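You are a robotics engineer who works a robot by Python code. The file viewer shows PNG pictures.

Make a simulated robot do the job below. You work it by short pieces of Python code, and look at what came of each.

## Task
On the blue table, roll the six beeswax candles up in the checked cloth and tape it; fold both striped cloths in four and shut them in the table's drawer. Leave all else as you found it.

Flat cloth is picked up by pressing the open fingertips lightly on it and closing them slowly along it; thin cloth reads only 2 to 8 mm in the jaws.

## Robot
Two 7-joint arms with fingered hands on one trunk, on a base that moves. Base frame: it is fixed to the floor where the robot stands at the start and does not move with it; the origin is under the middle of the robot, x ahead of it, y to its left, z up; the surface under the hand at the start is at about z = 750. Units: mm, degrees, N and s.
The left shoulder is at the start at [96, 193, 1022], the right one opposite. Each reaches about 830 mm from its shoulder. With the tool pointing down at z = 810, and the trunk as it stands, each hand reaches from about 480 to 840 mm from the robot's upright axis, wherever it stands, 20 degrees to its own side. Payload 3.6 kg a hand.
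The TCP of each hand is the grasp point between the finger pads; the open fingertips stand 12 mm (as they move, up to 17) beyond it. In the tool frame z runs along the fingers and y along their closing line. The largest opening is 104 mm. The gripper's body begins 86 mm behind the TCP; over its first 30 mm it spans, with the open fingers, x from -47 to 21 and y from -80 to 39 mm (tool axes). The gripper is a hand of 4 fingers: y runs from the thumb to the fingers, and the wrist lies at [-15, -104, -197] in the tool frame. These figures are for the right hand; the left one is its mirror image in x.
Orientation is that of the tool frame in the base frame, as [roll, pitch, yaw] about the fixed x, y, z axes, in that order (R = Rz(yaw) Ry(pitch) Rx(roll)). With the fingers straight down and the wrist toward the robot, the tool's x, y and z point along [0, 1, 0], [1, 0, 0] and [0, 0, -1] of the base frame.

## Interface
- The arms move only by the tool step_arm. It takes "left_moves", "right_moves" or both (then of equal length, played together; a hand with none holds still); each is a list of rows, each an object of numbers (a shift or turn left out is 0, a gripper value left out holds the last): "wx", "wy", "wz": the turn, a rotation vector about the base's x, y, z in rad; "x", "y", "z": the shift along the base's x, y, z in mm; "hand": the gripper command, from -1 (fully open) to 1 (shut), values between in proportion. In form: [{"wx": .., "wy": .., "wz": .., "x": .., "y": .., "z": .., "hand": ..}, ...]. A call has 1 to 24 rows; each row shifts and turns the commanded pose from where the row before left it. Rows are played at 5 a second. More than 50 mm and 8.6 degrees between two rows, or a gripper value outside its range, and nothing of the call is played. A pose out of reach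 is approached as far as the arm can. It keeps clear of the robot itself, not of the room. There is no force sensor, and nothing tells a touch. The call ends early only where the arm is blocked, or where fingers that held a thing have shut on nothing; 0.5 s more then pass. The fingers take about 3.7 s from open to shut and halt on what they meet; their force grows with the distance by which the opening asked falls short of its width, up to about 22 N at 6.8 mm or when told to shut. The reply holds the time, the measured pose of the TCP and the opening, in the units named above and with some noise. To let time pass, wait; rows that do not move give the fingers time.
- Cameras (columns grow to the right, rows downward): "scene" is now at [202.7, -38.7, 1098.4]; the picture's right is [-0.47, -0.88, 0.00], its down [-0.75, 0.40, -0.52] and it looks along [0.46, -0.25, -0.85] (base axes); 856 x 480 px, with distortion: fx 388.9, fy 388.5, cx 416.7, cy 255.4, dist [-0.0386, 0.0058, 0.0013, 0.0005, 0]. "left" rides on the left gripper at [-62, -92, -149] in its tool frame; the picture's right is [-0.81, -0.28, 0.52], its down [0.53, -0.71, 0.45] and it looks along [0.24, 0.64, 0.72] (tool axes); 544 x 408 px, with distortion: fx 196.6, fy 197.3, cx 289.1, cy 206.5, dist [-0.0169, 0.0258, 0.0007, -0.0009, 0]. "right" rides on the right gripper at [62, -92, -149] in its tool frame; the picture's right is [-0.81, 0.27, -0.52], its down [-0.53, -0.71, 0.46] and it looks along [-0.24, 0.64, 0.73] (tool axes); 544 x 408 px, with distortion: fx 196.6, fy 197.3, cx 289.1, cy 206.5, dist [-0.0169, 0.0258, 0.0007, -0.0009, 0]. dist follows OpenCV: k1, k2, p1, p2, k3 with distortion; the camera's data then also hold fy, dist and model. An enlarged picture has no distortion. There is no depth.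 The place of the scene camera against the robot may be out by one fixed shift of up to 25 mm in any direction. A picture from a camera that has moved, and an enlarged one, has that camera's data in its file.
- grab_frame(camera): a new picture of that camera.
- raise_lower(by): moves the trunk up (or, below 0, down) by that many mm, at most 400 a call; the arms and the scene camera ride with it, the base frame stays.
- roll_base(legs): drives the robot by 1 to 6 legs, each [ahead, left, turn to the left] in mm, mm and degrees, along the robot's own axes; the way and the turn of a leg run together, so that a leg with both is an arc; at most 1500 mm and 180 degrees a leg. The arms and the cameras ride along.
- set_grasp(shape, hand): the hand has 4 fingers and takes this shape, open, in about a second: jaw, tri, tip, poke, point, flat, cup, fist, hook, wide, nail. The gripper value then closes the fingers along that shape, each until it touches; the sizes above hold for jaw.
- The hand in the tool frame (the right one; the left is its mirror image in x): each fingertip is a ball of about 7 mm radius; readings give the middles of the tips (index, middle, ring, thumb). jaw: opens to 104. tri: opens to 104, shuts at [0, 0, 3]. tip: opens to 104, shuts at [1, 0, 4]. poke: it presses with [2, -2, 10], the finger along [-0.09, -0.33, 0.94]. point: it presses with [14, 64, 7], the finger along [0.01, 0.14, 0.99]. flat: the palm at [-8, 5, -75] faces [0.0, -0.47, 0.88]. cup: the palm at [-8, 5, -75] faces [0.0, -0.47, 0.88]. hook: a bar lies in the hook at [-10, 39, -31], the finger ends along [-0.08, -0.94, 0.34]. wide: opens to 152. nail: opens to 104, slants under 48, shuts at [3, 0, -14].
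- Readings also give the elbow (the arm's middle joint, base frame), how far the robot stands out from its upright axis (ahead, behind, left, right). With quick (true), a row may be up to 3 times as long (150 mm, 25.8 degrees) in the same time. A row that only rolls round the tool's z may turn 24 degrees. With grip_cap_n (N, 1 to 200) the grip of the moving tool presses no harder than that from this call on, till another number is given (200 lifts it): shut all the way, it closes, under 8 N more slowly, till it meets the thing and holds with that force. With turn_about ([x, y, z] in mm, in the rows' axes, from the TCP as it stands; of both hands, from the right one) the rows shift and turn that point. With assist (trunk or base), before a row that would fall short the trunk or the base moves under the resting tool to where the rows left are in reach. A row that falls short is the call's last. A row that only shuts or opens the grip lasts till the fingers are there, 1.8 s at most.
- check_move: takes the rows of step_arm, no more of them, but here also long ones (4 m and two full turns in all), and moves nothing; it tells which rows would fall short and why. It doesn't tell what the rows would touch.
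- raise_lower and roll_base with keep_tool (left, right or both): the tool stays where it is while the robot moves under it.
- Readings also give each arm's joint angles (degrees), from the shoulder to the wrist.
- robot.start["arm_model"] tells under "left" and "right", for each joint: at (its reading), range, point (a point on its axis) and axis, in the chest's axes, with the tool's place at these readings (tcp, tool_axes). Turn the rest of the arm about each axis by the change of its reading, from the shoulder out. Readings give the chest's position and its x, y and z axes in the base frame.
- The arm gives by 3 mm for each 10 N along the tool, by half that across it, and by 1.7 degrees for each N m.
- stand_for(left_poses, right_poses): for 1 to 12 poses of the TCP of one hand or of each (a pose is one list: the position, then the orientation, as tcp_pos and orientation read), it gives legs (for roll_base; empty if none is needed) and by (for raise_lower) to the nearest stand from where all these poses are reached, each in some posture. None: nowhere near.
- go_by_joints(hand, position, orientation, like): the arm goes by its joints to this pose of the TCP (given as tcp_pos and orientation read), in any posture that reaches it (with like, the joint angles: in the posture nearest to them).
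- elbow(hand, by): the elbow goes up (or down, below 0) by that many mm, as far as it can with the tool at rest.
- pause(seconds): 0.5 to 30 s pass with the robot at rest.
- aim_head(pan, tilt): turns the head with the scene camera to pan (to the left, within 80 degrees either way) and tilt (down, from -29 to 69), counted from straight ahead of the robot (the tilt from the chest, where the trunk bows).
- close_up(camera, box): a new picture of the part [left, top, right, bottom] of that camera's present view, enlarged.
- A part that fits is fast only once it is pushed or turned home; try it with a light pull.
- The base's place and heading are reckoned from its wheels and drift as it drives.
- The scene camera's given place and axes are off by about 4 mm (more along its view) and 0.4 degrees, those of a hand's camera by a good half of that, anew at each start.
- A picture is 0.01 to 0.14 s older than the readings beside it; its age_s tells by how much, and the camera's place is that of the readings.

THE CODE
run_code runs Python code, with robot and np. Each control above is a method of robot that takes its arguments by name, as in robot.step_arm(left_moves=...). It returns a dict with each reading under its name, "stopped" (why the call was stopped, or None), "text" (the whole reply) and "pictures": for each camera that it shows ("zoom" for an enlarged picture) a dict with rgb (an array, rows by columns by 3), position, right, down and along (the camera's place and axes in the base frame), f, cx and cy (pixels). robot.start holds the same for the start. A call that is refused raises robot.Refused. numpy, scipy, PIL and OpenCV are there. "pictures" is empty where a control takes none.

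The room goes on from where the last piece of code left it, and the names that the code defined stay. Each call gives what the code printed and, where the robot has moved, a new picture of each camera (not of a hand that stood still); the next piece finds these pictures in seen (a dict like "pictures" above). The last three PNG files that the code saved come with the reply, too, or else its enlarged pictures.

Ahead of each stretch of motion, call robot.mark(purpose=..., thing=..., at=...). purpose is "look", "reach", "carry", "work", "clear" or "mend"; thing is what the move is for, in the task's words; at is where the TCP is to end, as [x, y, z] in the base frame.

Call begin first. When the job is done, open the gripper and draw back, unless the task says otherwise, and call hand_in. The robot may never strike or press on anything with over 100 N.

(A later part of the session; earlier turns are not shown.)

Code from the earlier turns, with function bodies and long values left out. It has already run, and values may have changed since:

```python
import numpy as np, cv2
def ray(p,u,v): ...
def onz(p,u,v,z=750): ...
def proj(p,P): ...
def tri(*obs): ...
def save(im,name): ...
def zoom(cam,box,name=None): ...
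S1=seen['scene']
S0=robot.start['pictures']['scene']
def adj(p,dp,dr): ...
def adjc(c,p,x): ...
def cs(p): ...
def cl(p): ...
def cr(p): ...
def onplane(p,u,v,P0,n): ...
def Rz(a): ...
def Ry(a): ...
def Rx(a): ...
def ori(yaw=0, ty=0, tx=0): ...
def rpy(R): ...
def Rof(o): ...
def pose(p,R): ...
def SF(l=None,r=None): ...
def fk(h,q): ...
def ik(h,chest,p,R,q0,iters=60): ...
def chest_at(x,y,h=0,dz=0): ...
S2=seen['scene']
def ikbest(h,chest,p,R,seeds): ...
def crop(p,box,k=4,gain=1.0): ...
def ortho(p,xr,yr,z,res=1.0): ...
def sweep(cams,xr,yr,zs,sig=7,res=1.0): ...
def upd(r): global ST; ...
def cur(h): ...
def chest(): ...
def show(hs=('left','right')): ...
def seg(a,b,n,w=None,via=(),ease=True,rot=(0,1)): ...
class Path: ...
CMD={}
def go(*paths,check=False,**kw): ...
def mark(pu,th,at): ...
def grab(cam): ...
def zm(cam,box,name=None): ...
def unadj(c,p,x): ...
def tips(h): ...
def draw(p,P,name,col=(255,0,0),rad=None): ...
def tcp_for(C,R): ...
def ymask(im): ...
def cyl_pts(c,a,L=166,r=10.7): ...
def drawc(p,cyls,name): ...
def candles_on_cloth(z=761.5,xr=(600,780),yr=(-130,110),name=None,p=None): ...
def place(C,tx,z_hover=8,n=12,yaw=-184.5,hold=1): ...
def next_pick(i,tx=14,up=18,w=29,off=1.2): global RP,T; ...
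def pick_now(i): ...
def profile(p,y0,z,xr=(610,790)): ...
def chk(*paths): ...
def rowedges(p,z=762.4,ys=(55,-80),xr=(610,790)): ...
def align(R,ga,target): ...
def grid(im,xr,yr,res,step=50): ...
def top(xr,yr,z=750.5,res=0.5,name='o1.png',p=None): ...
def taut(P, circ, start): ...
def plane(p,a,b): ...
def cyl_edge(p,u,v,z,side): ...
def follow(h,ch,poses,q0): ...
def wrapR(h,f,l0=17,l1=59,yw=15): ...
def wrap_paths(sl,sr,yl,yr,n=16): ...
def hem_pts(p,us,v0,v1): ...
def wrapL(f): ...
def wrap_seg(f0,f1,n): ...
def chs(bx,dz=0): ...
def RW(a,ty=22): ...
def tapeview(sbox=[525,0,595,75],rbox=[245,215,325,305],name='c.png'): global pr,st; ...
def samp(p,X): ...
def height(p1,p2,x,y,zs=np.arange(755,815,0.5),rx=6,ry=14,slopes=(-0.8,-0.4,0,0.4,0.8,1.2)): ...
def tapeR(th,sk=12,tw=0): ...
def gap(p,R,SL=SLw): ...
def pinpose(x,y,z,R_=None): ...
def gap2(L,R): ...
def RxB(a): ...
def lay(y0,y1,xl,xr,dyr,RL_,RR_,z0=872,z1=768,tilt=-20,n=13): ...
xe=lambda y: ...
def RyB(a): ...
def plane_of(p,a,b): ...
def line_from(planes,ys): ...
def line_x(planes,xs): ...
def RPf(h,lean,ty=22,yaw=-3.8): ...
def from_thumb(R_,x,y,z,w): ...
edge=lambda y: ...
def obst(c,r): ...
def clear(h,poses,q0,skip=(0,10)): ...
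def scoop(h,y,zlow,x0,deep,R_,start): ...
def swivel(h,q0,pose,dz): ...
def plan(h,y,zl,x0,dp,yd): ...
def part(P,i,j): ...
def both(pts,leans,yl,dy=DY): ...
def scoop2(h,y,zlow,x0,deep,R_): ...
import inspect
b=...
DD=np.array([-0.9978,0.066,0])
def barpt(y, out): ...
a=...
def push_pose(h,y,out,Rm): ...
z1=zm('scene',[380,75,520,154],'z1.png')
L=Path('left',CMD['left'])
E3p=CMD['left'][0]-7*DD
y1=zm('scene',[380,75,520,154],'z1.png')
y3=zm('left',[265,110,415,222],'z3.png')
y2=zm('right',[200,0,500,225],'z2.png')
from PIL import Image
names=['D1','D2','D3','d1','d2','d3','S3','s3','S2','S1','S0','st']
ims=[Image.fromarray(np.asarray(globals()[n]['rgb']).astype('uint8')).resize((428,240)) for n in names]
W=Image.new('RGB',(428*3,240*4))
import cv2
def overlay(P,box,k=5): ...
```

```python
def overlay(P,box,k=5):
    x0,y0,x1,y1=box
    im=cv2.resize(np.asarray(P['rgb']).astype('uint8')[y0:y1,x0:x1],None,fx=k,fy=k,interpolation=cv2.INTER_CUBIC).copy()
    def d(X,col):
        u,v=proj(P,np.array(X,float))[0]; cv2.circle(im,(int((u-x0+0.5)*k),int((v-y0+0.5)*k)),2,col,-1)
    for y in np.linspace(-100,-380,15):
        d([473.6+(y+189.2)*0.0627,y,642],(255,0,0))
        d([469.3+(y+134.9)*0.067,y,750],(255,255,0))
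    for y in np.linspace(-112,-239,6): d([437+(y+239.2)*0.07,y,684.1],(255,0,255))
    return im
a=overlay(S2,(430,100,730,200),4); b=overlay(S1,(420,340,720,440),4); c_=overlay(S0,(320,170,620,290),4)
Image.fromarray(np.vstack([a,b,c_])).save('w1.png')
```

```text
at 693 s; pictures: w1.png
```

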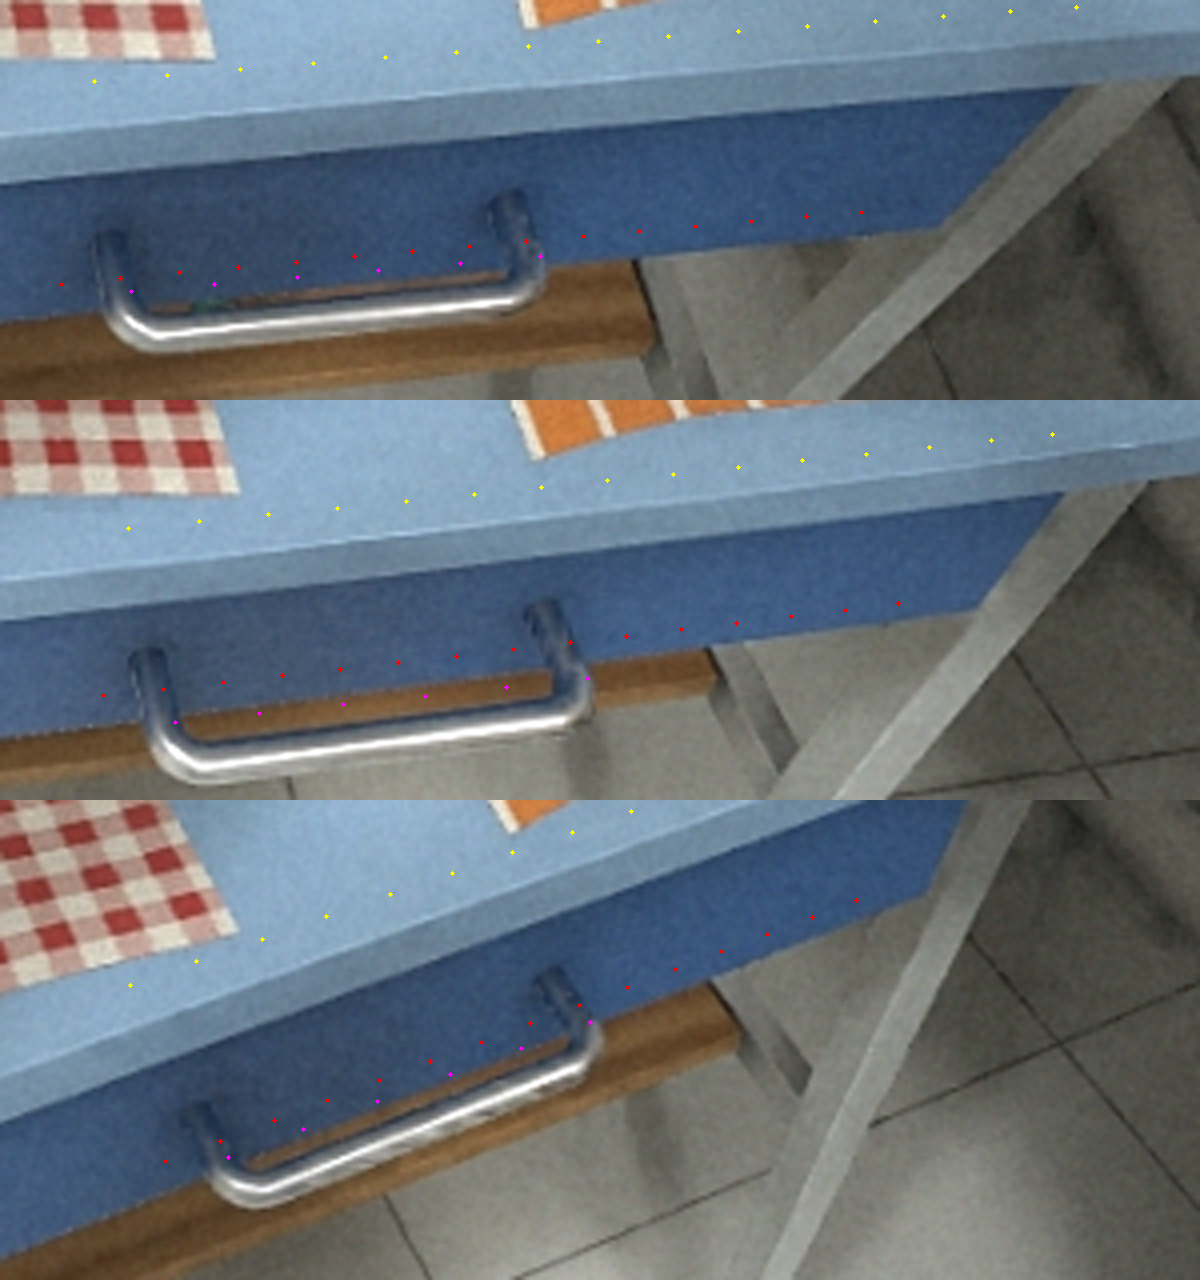

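```python
def rel(P,x0,y0,oy,k,e1,e2,bot,bar):
    f=lambda u,v,z: onz(P,u/k+x0-0.5,(v-oy)/k+y0-0.5,z)
    a,b=f(*e1,750),f(*e2,750); t=(b-a)/np.linalg.norm(b-a); n=np.array([-t[1],t[0],0]); n*=np.sign(n[0])
    return [round(float((f(*q,642)-a)@n),1) for q in bot],[round(float((f(*q,684.1)-a)@n),1) for q in bar]
print(rel(S2,430,100,0,4,(0,134),(1000,43),[(40,320),(640,258),(930,229)],[(200,328),(480,298)]))
print(rel(S1,420,340,400,4,(0,578),(1000,458),[(40,733),(700,645),(970,609)],[(240,761),(520,722)]))
print(rel(S0,320,170,800,4,(0,1068),(700,835),[(40,1238),(700,981),(920,895)],[(300,1176),(540,1084)]))
print('now',rel(y1,0.5,0.5,0,1,(0,47),(800,78),[(200,360),(700,380)],[(150,321),(300,326)]))
```

```text
([8.8, 9.2, 9.5], [-26.0, -25.5])
([8.4, 9.3, 8.9], [-28.1, -27.6])
([8.9, 17.2, 20.7], [-26.5, -24.7])
now ([7.9, 8.6], [-28.7, -28.1])
at 693 s; pictures: none, as the robot has not moved
```

```python
L=Path('left',CMD['left']); E4p=CMD['left'][0]-4*DD; L.to(E4p,n=2)
mark('work','drawer',E4p)
ok=go(L); show(); print('cmd',E4p)
x1=zm('scene',[380,75,520,154],'z1.png')
def rowedge(P,u,v0,v1):
    g=np.asarray(P['rgb']).astype(float)[v0:v1,u-10:u+10].mean(1); s=g[:,2]-g[:,0]; d=np.abs(np.diff(s)); i=int(np.argmax(d)); w=d[max(i-2,0):i+3]; return v0+0.5+np.sum(w*np.arange(max(i-2,0),max(i-2,0)+len(w)))/w.sum()
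for nm,P in (('first',z1),('second',y1),('third',x1)):
    vb=rowedge(P,460,345,400); print(nm,round(vb,1),onz(P,460,vb,642))
```

```text
t 693.7 stopped None base [-336.6, -196.7, -0.3] chest [-259.3, -197.0, 1034.7]
  left [431.8, -159.2, 662.0] [148.2, 11.7, 81.9] w 0.0 q [101.1, 18.0, -94.1, 56.1, -13.6, -27.9, 113.1] el [36.0, 61.0, 888.0]
  right [228.3, -309.6, 771.3] [-154.1, -12.6, 79.9] w 26.9 q [131.3, 40.4, -103.4, 92.8, 88.8, -63.3, 63.8] el [11.0, -573.0, 1036.0]
cmd [ 434.2 -159.3  654.9]
first 379.5 [ 464.  -270.5  642. ]
second 369.4 [ 469.  -270.7  642. ]
third 369.6 [ 469. -271.  642.]
at 694 s; pictures: scene, left, z1.png
```

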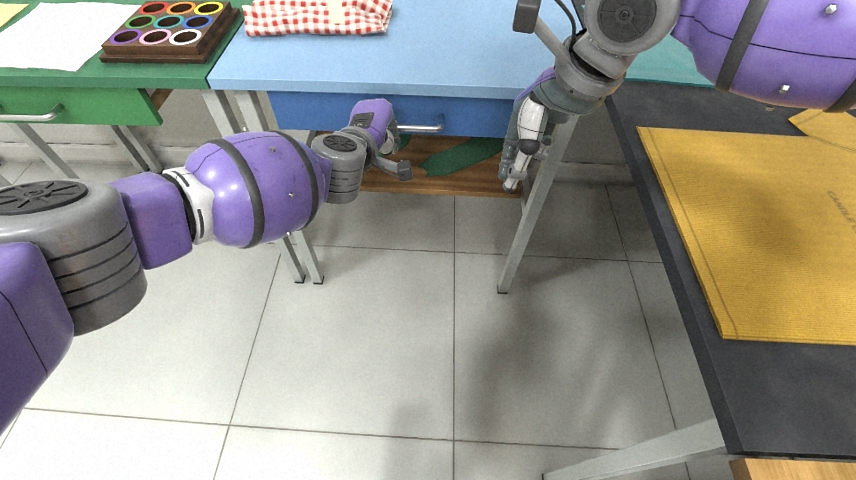

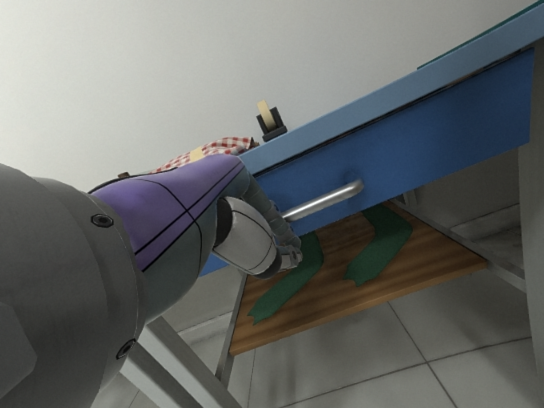

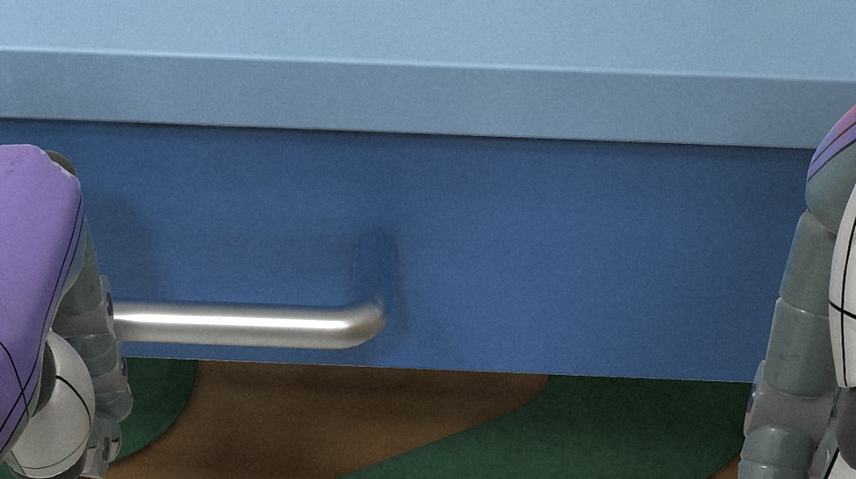

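```python
p0=CMD['left'][0]
L=Path('left',CMD['left']); R=Path('right',CMD['right'])
END=np.array([235,-70,735.])
L.to(END,n=10,via=[p0+110*DD])
L.pts=[(p,R_,(0 if i<3 else 104)) for i,(p,R_,w) in enumerate(L.pts)]
R.hold(10); R.pts=[(p,R_,104) for p,R_,w in R.pts]
print(np.array([p for p,_,_ in L.pts]).round(), gap2(L,R))
print(L.rows()[2:5], R.rows()[:1])
t=chk(L,R)
if 'every row' in t:
    mark('clear','drawer',END)
    go(L,R); show()
```

```text
[[ 421. -158.  655.]
 [ 400. -155.  657.]
 [ 375. -150.  661.]
 [ 349. -141.  668.]
 [ 322. -130.  678.]
 [ 297. -116.  691.]
 [ 275. -102.  704.]
 [ 257.  -89.  717.]
 [ 244.  -78.  728.]
 [ 235.  -70.  735.]] 97.5
[{'x': -24.809, 'y': 5.502, 'z': 4.062, 'wx': 0.0, 'wy': 0.0, 'wz': 0.0, 'hand': 1.0}, {'x': -26.973, 'y': 8.57, 'z': 7.14, 'wx': 0.0, 'wy': 0.0, 'wz': 0.0, 'hand': -1.0}, {'x': -26.873, 'y': 11.431, 'z': 10.157, 'wx': 0.0, 'wy': 0.0, 'wz': 0.0, 'hand': -1.0}] [{'x': 0.0, 'y': 0.0, 'z': 0.0, 'wx': 0.0, 'wy': 0.0, 'wz': 0.0, 'hand': -1.0}]
every row is in reach
left fingertips at the last pose, as now bent (base frame): [[235.0, -74.0, 733.0], [206.0, -46.0, 777.0], [203.0, -29.0, 778.0], [226.0, -68.0, 727.0]]
right fingertips at the last pose, as now bent (base frame): [[247.0, -309.0, 758.0], [243.0, -329.0, 812.0], [241.0, -348.0, 817.0], [209.0, -307.0, 777.0]]
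t 696.2 stopped None base [-336.6, -196.7, -0.3] chest [-257.4, -197.0, 1034.5]
  left [234.6, -69.4, 734.7] [149.1, 12.1, 81.9] w 97.1 q [101.8, 58.0, -97.7, 122.4, -12.4, -53.8, 107.9] el [-67.0, 242.9, 939.0]
  right [229.6, -309.6, 770.4] [-154.0, -12.5, 79.9] w 96.3 q [131.3, 40.4, -103.3, 92.8, 88.8, -63.3, 63.8] el [11.0, -573.0, 1036.0]
at 696 s; pictures: scene, right, left
```

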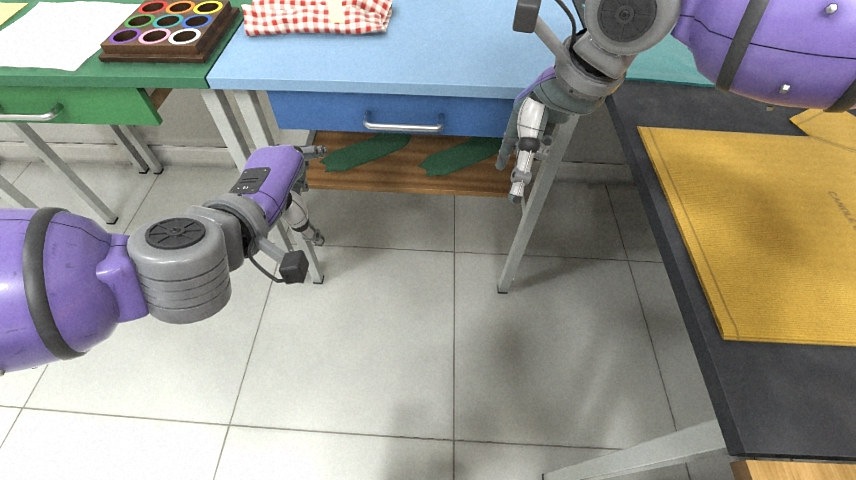

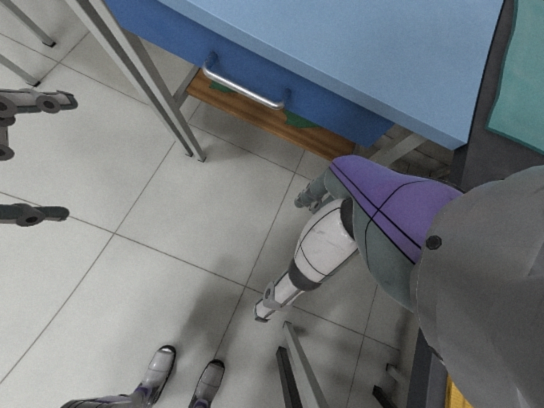

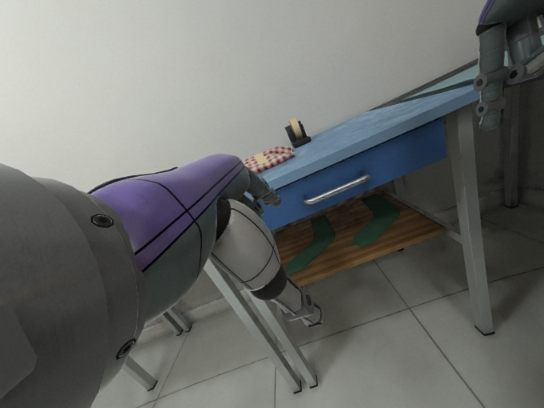

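```python
x2=zm('scene',[380,75,520,154],'z1.png'); vb=rowedge(x2,460,345,400); print(vb,onz(x2,460,vb,642))
mark('look','candle roll in the checked cloth',CMD['left'][0])
r=upd(robot.aim_head(pan=8,tilt=34)); show()
P=grab('scene')
u,v=proj(P,[680,-10,770])[0]; print(u,v)
zz=zm('scene',[u-110,v-85,u+110,v+39],'z2.png')
```

```text
367.675397292525 [ 469.  -270.6  642. ]
t 700.0 stopped None base [-336.6, -196.7, -0.2] chest [-257.4, -197.0, 1034.5]
  left [234.7, -69.3, 734.8] [149.3, 12.1, 81.9] w 97.1 q [101.8, 58.0, -97.6, 122.4, -12.3, -53.7, 107.9] el [-67.0, 242.9, 939.0]
  right [229.6, -309.5, 770.3] [-154.0, -12.5, 79.9] w 96.3 q [131.3, 40.4, -103.4, 92.8, 88.8, -63.3, 63.8] el [11.0, -573.0, 1036.0]
387.7469913419505 200.00463747244692
at 701 s; pictures: scene, z1.png, z2.png
```

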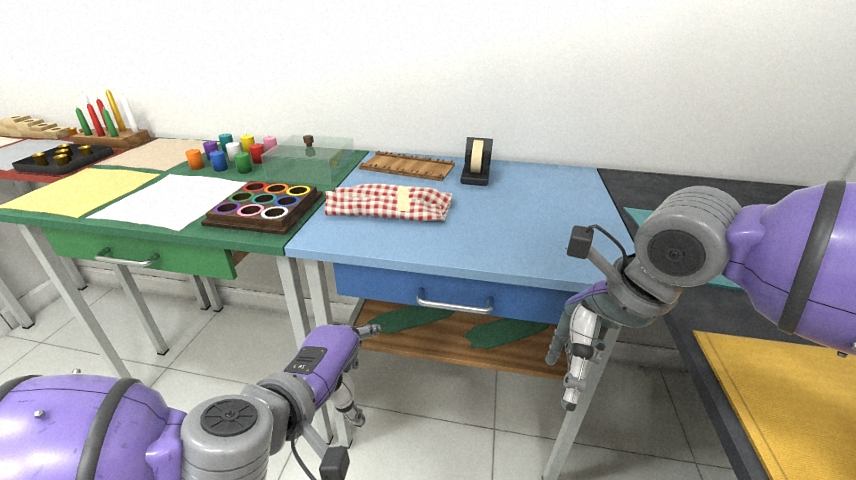

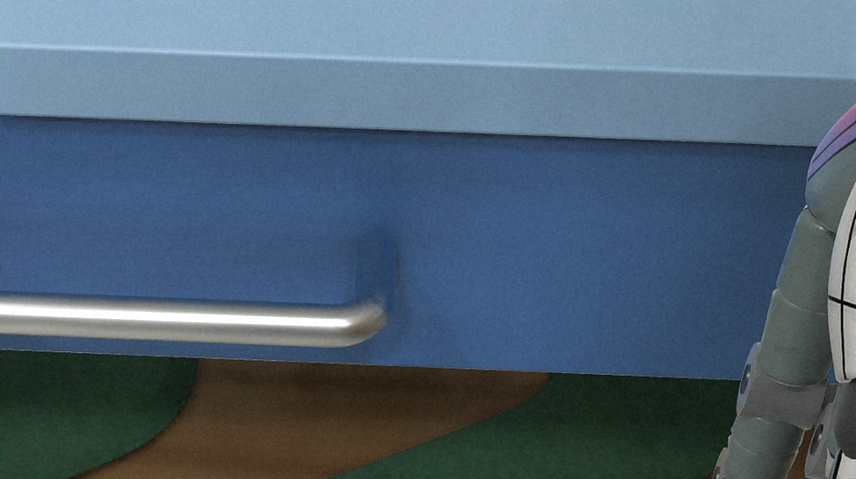

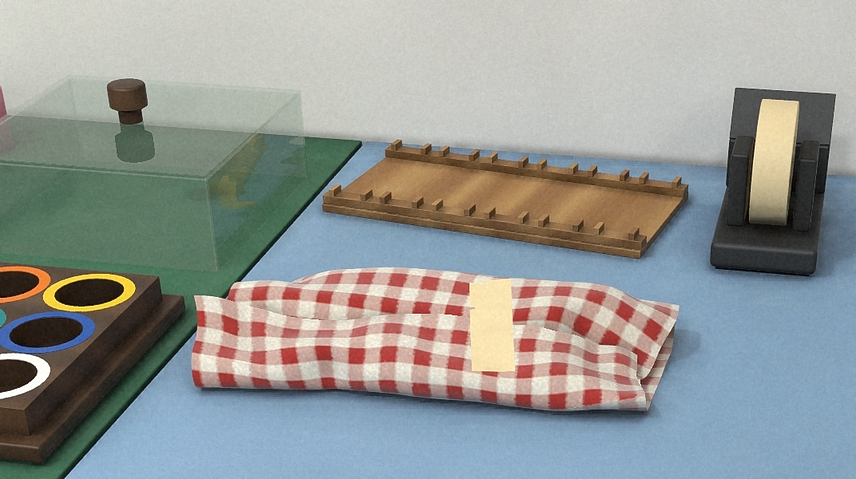

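Request:
hand_in()

```text
Handed in.
```

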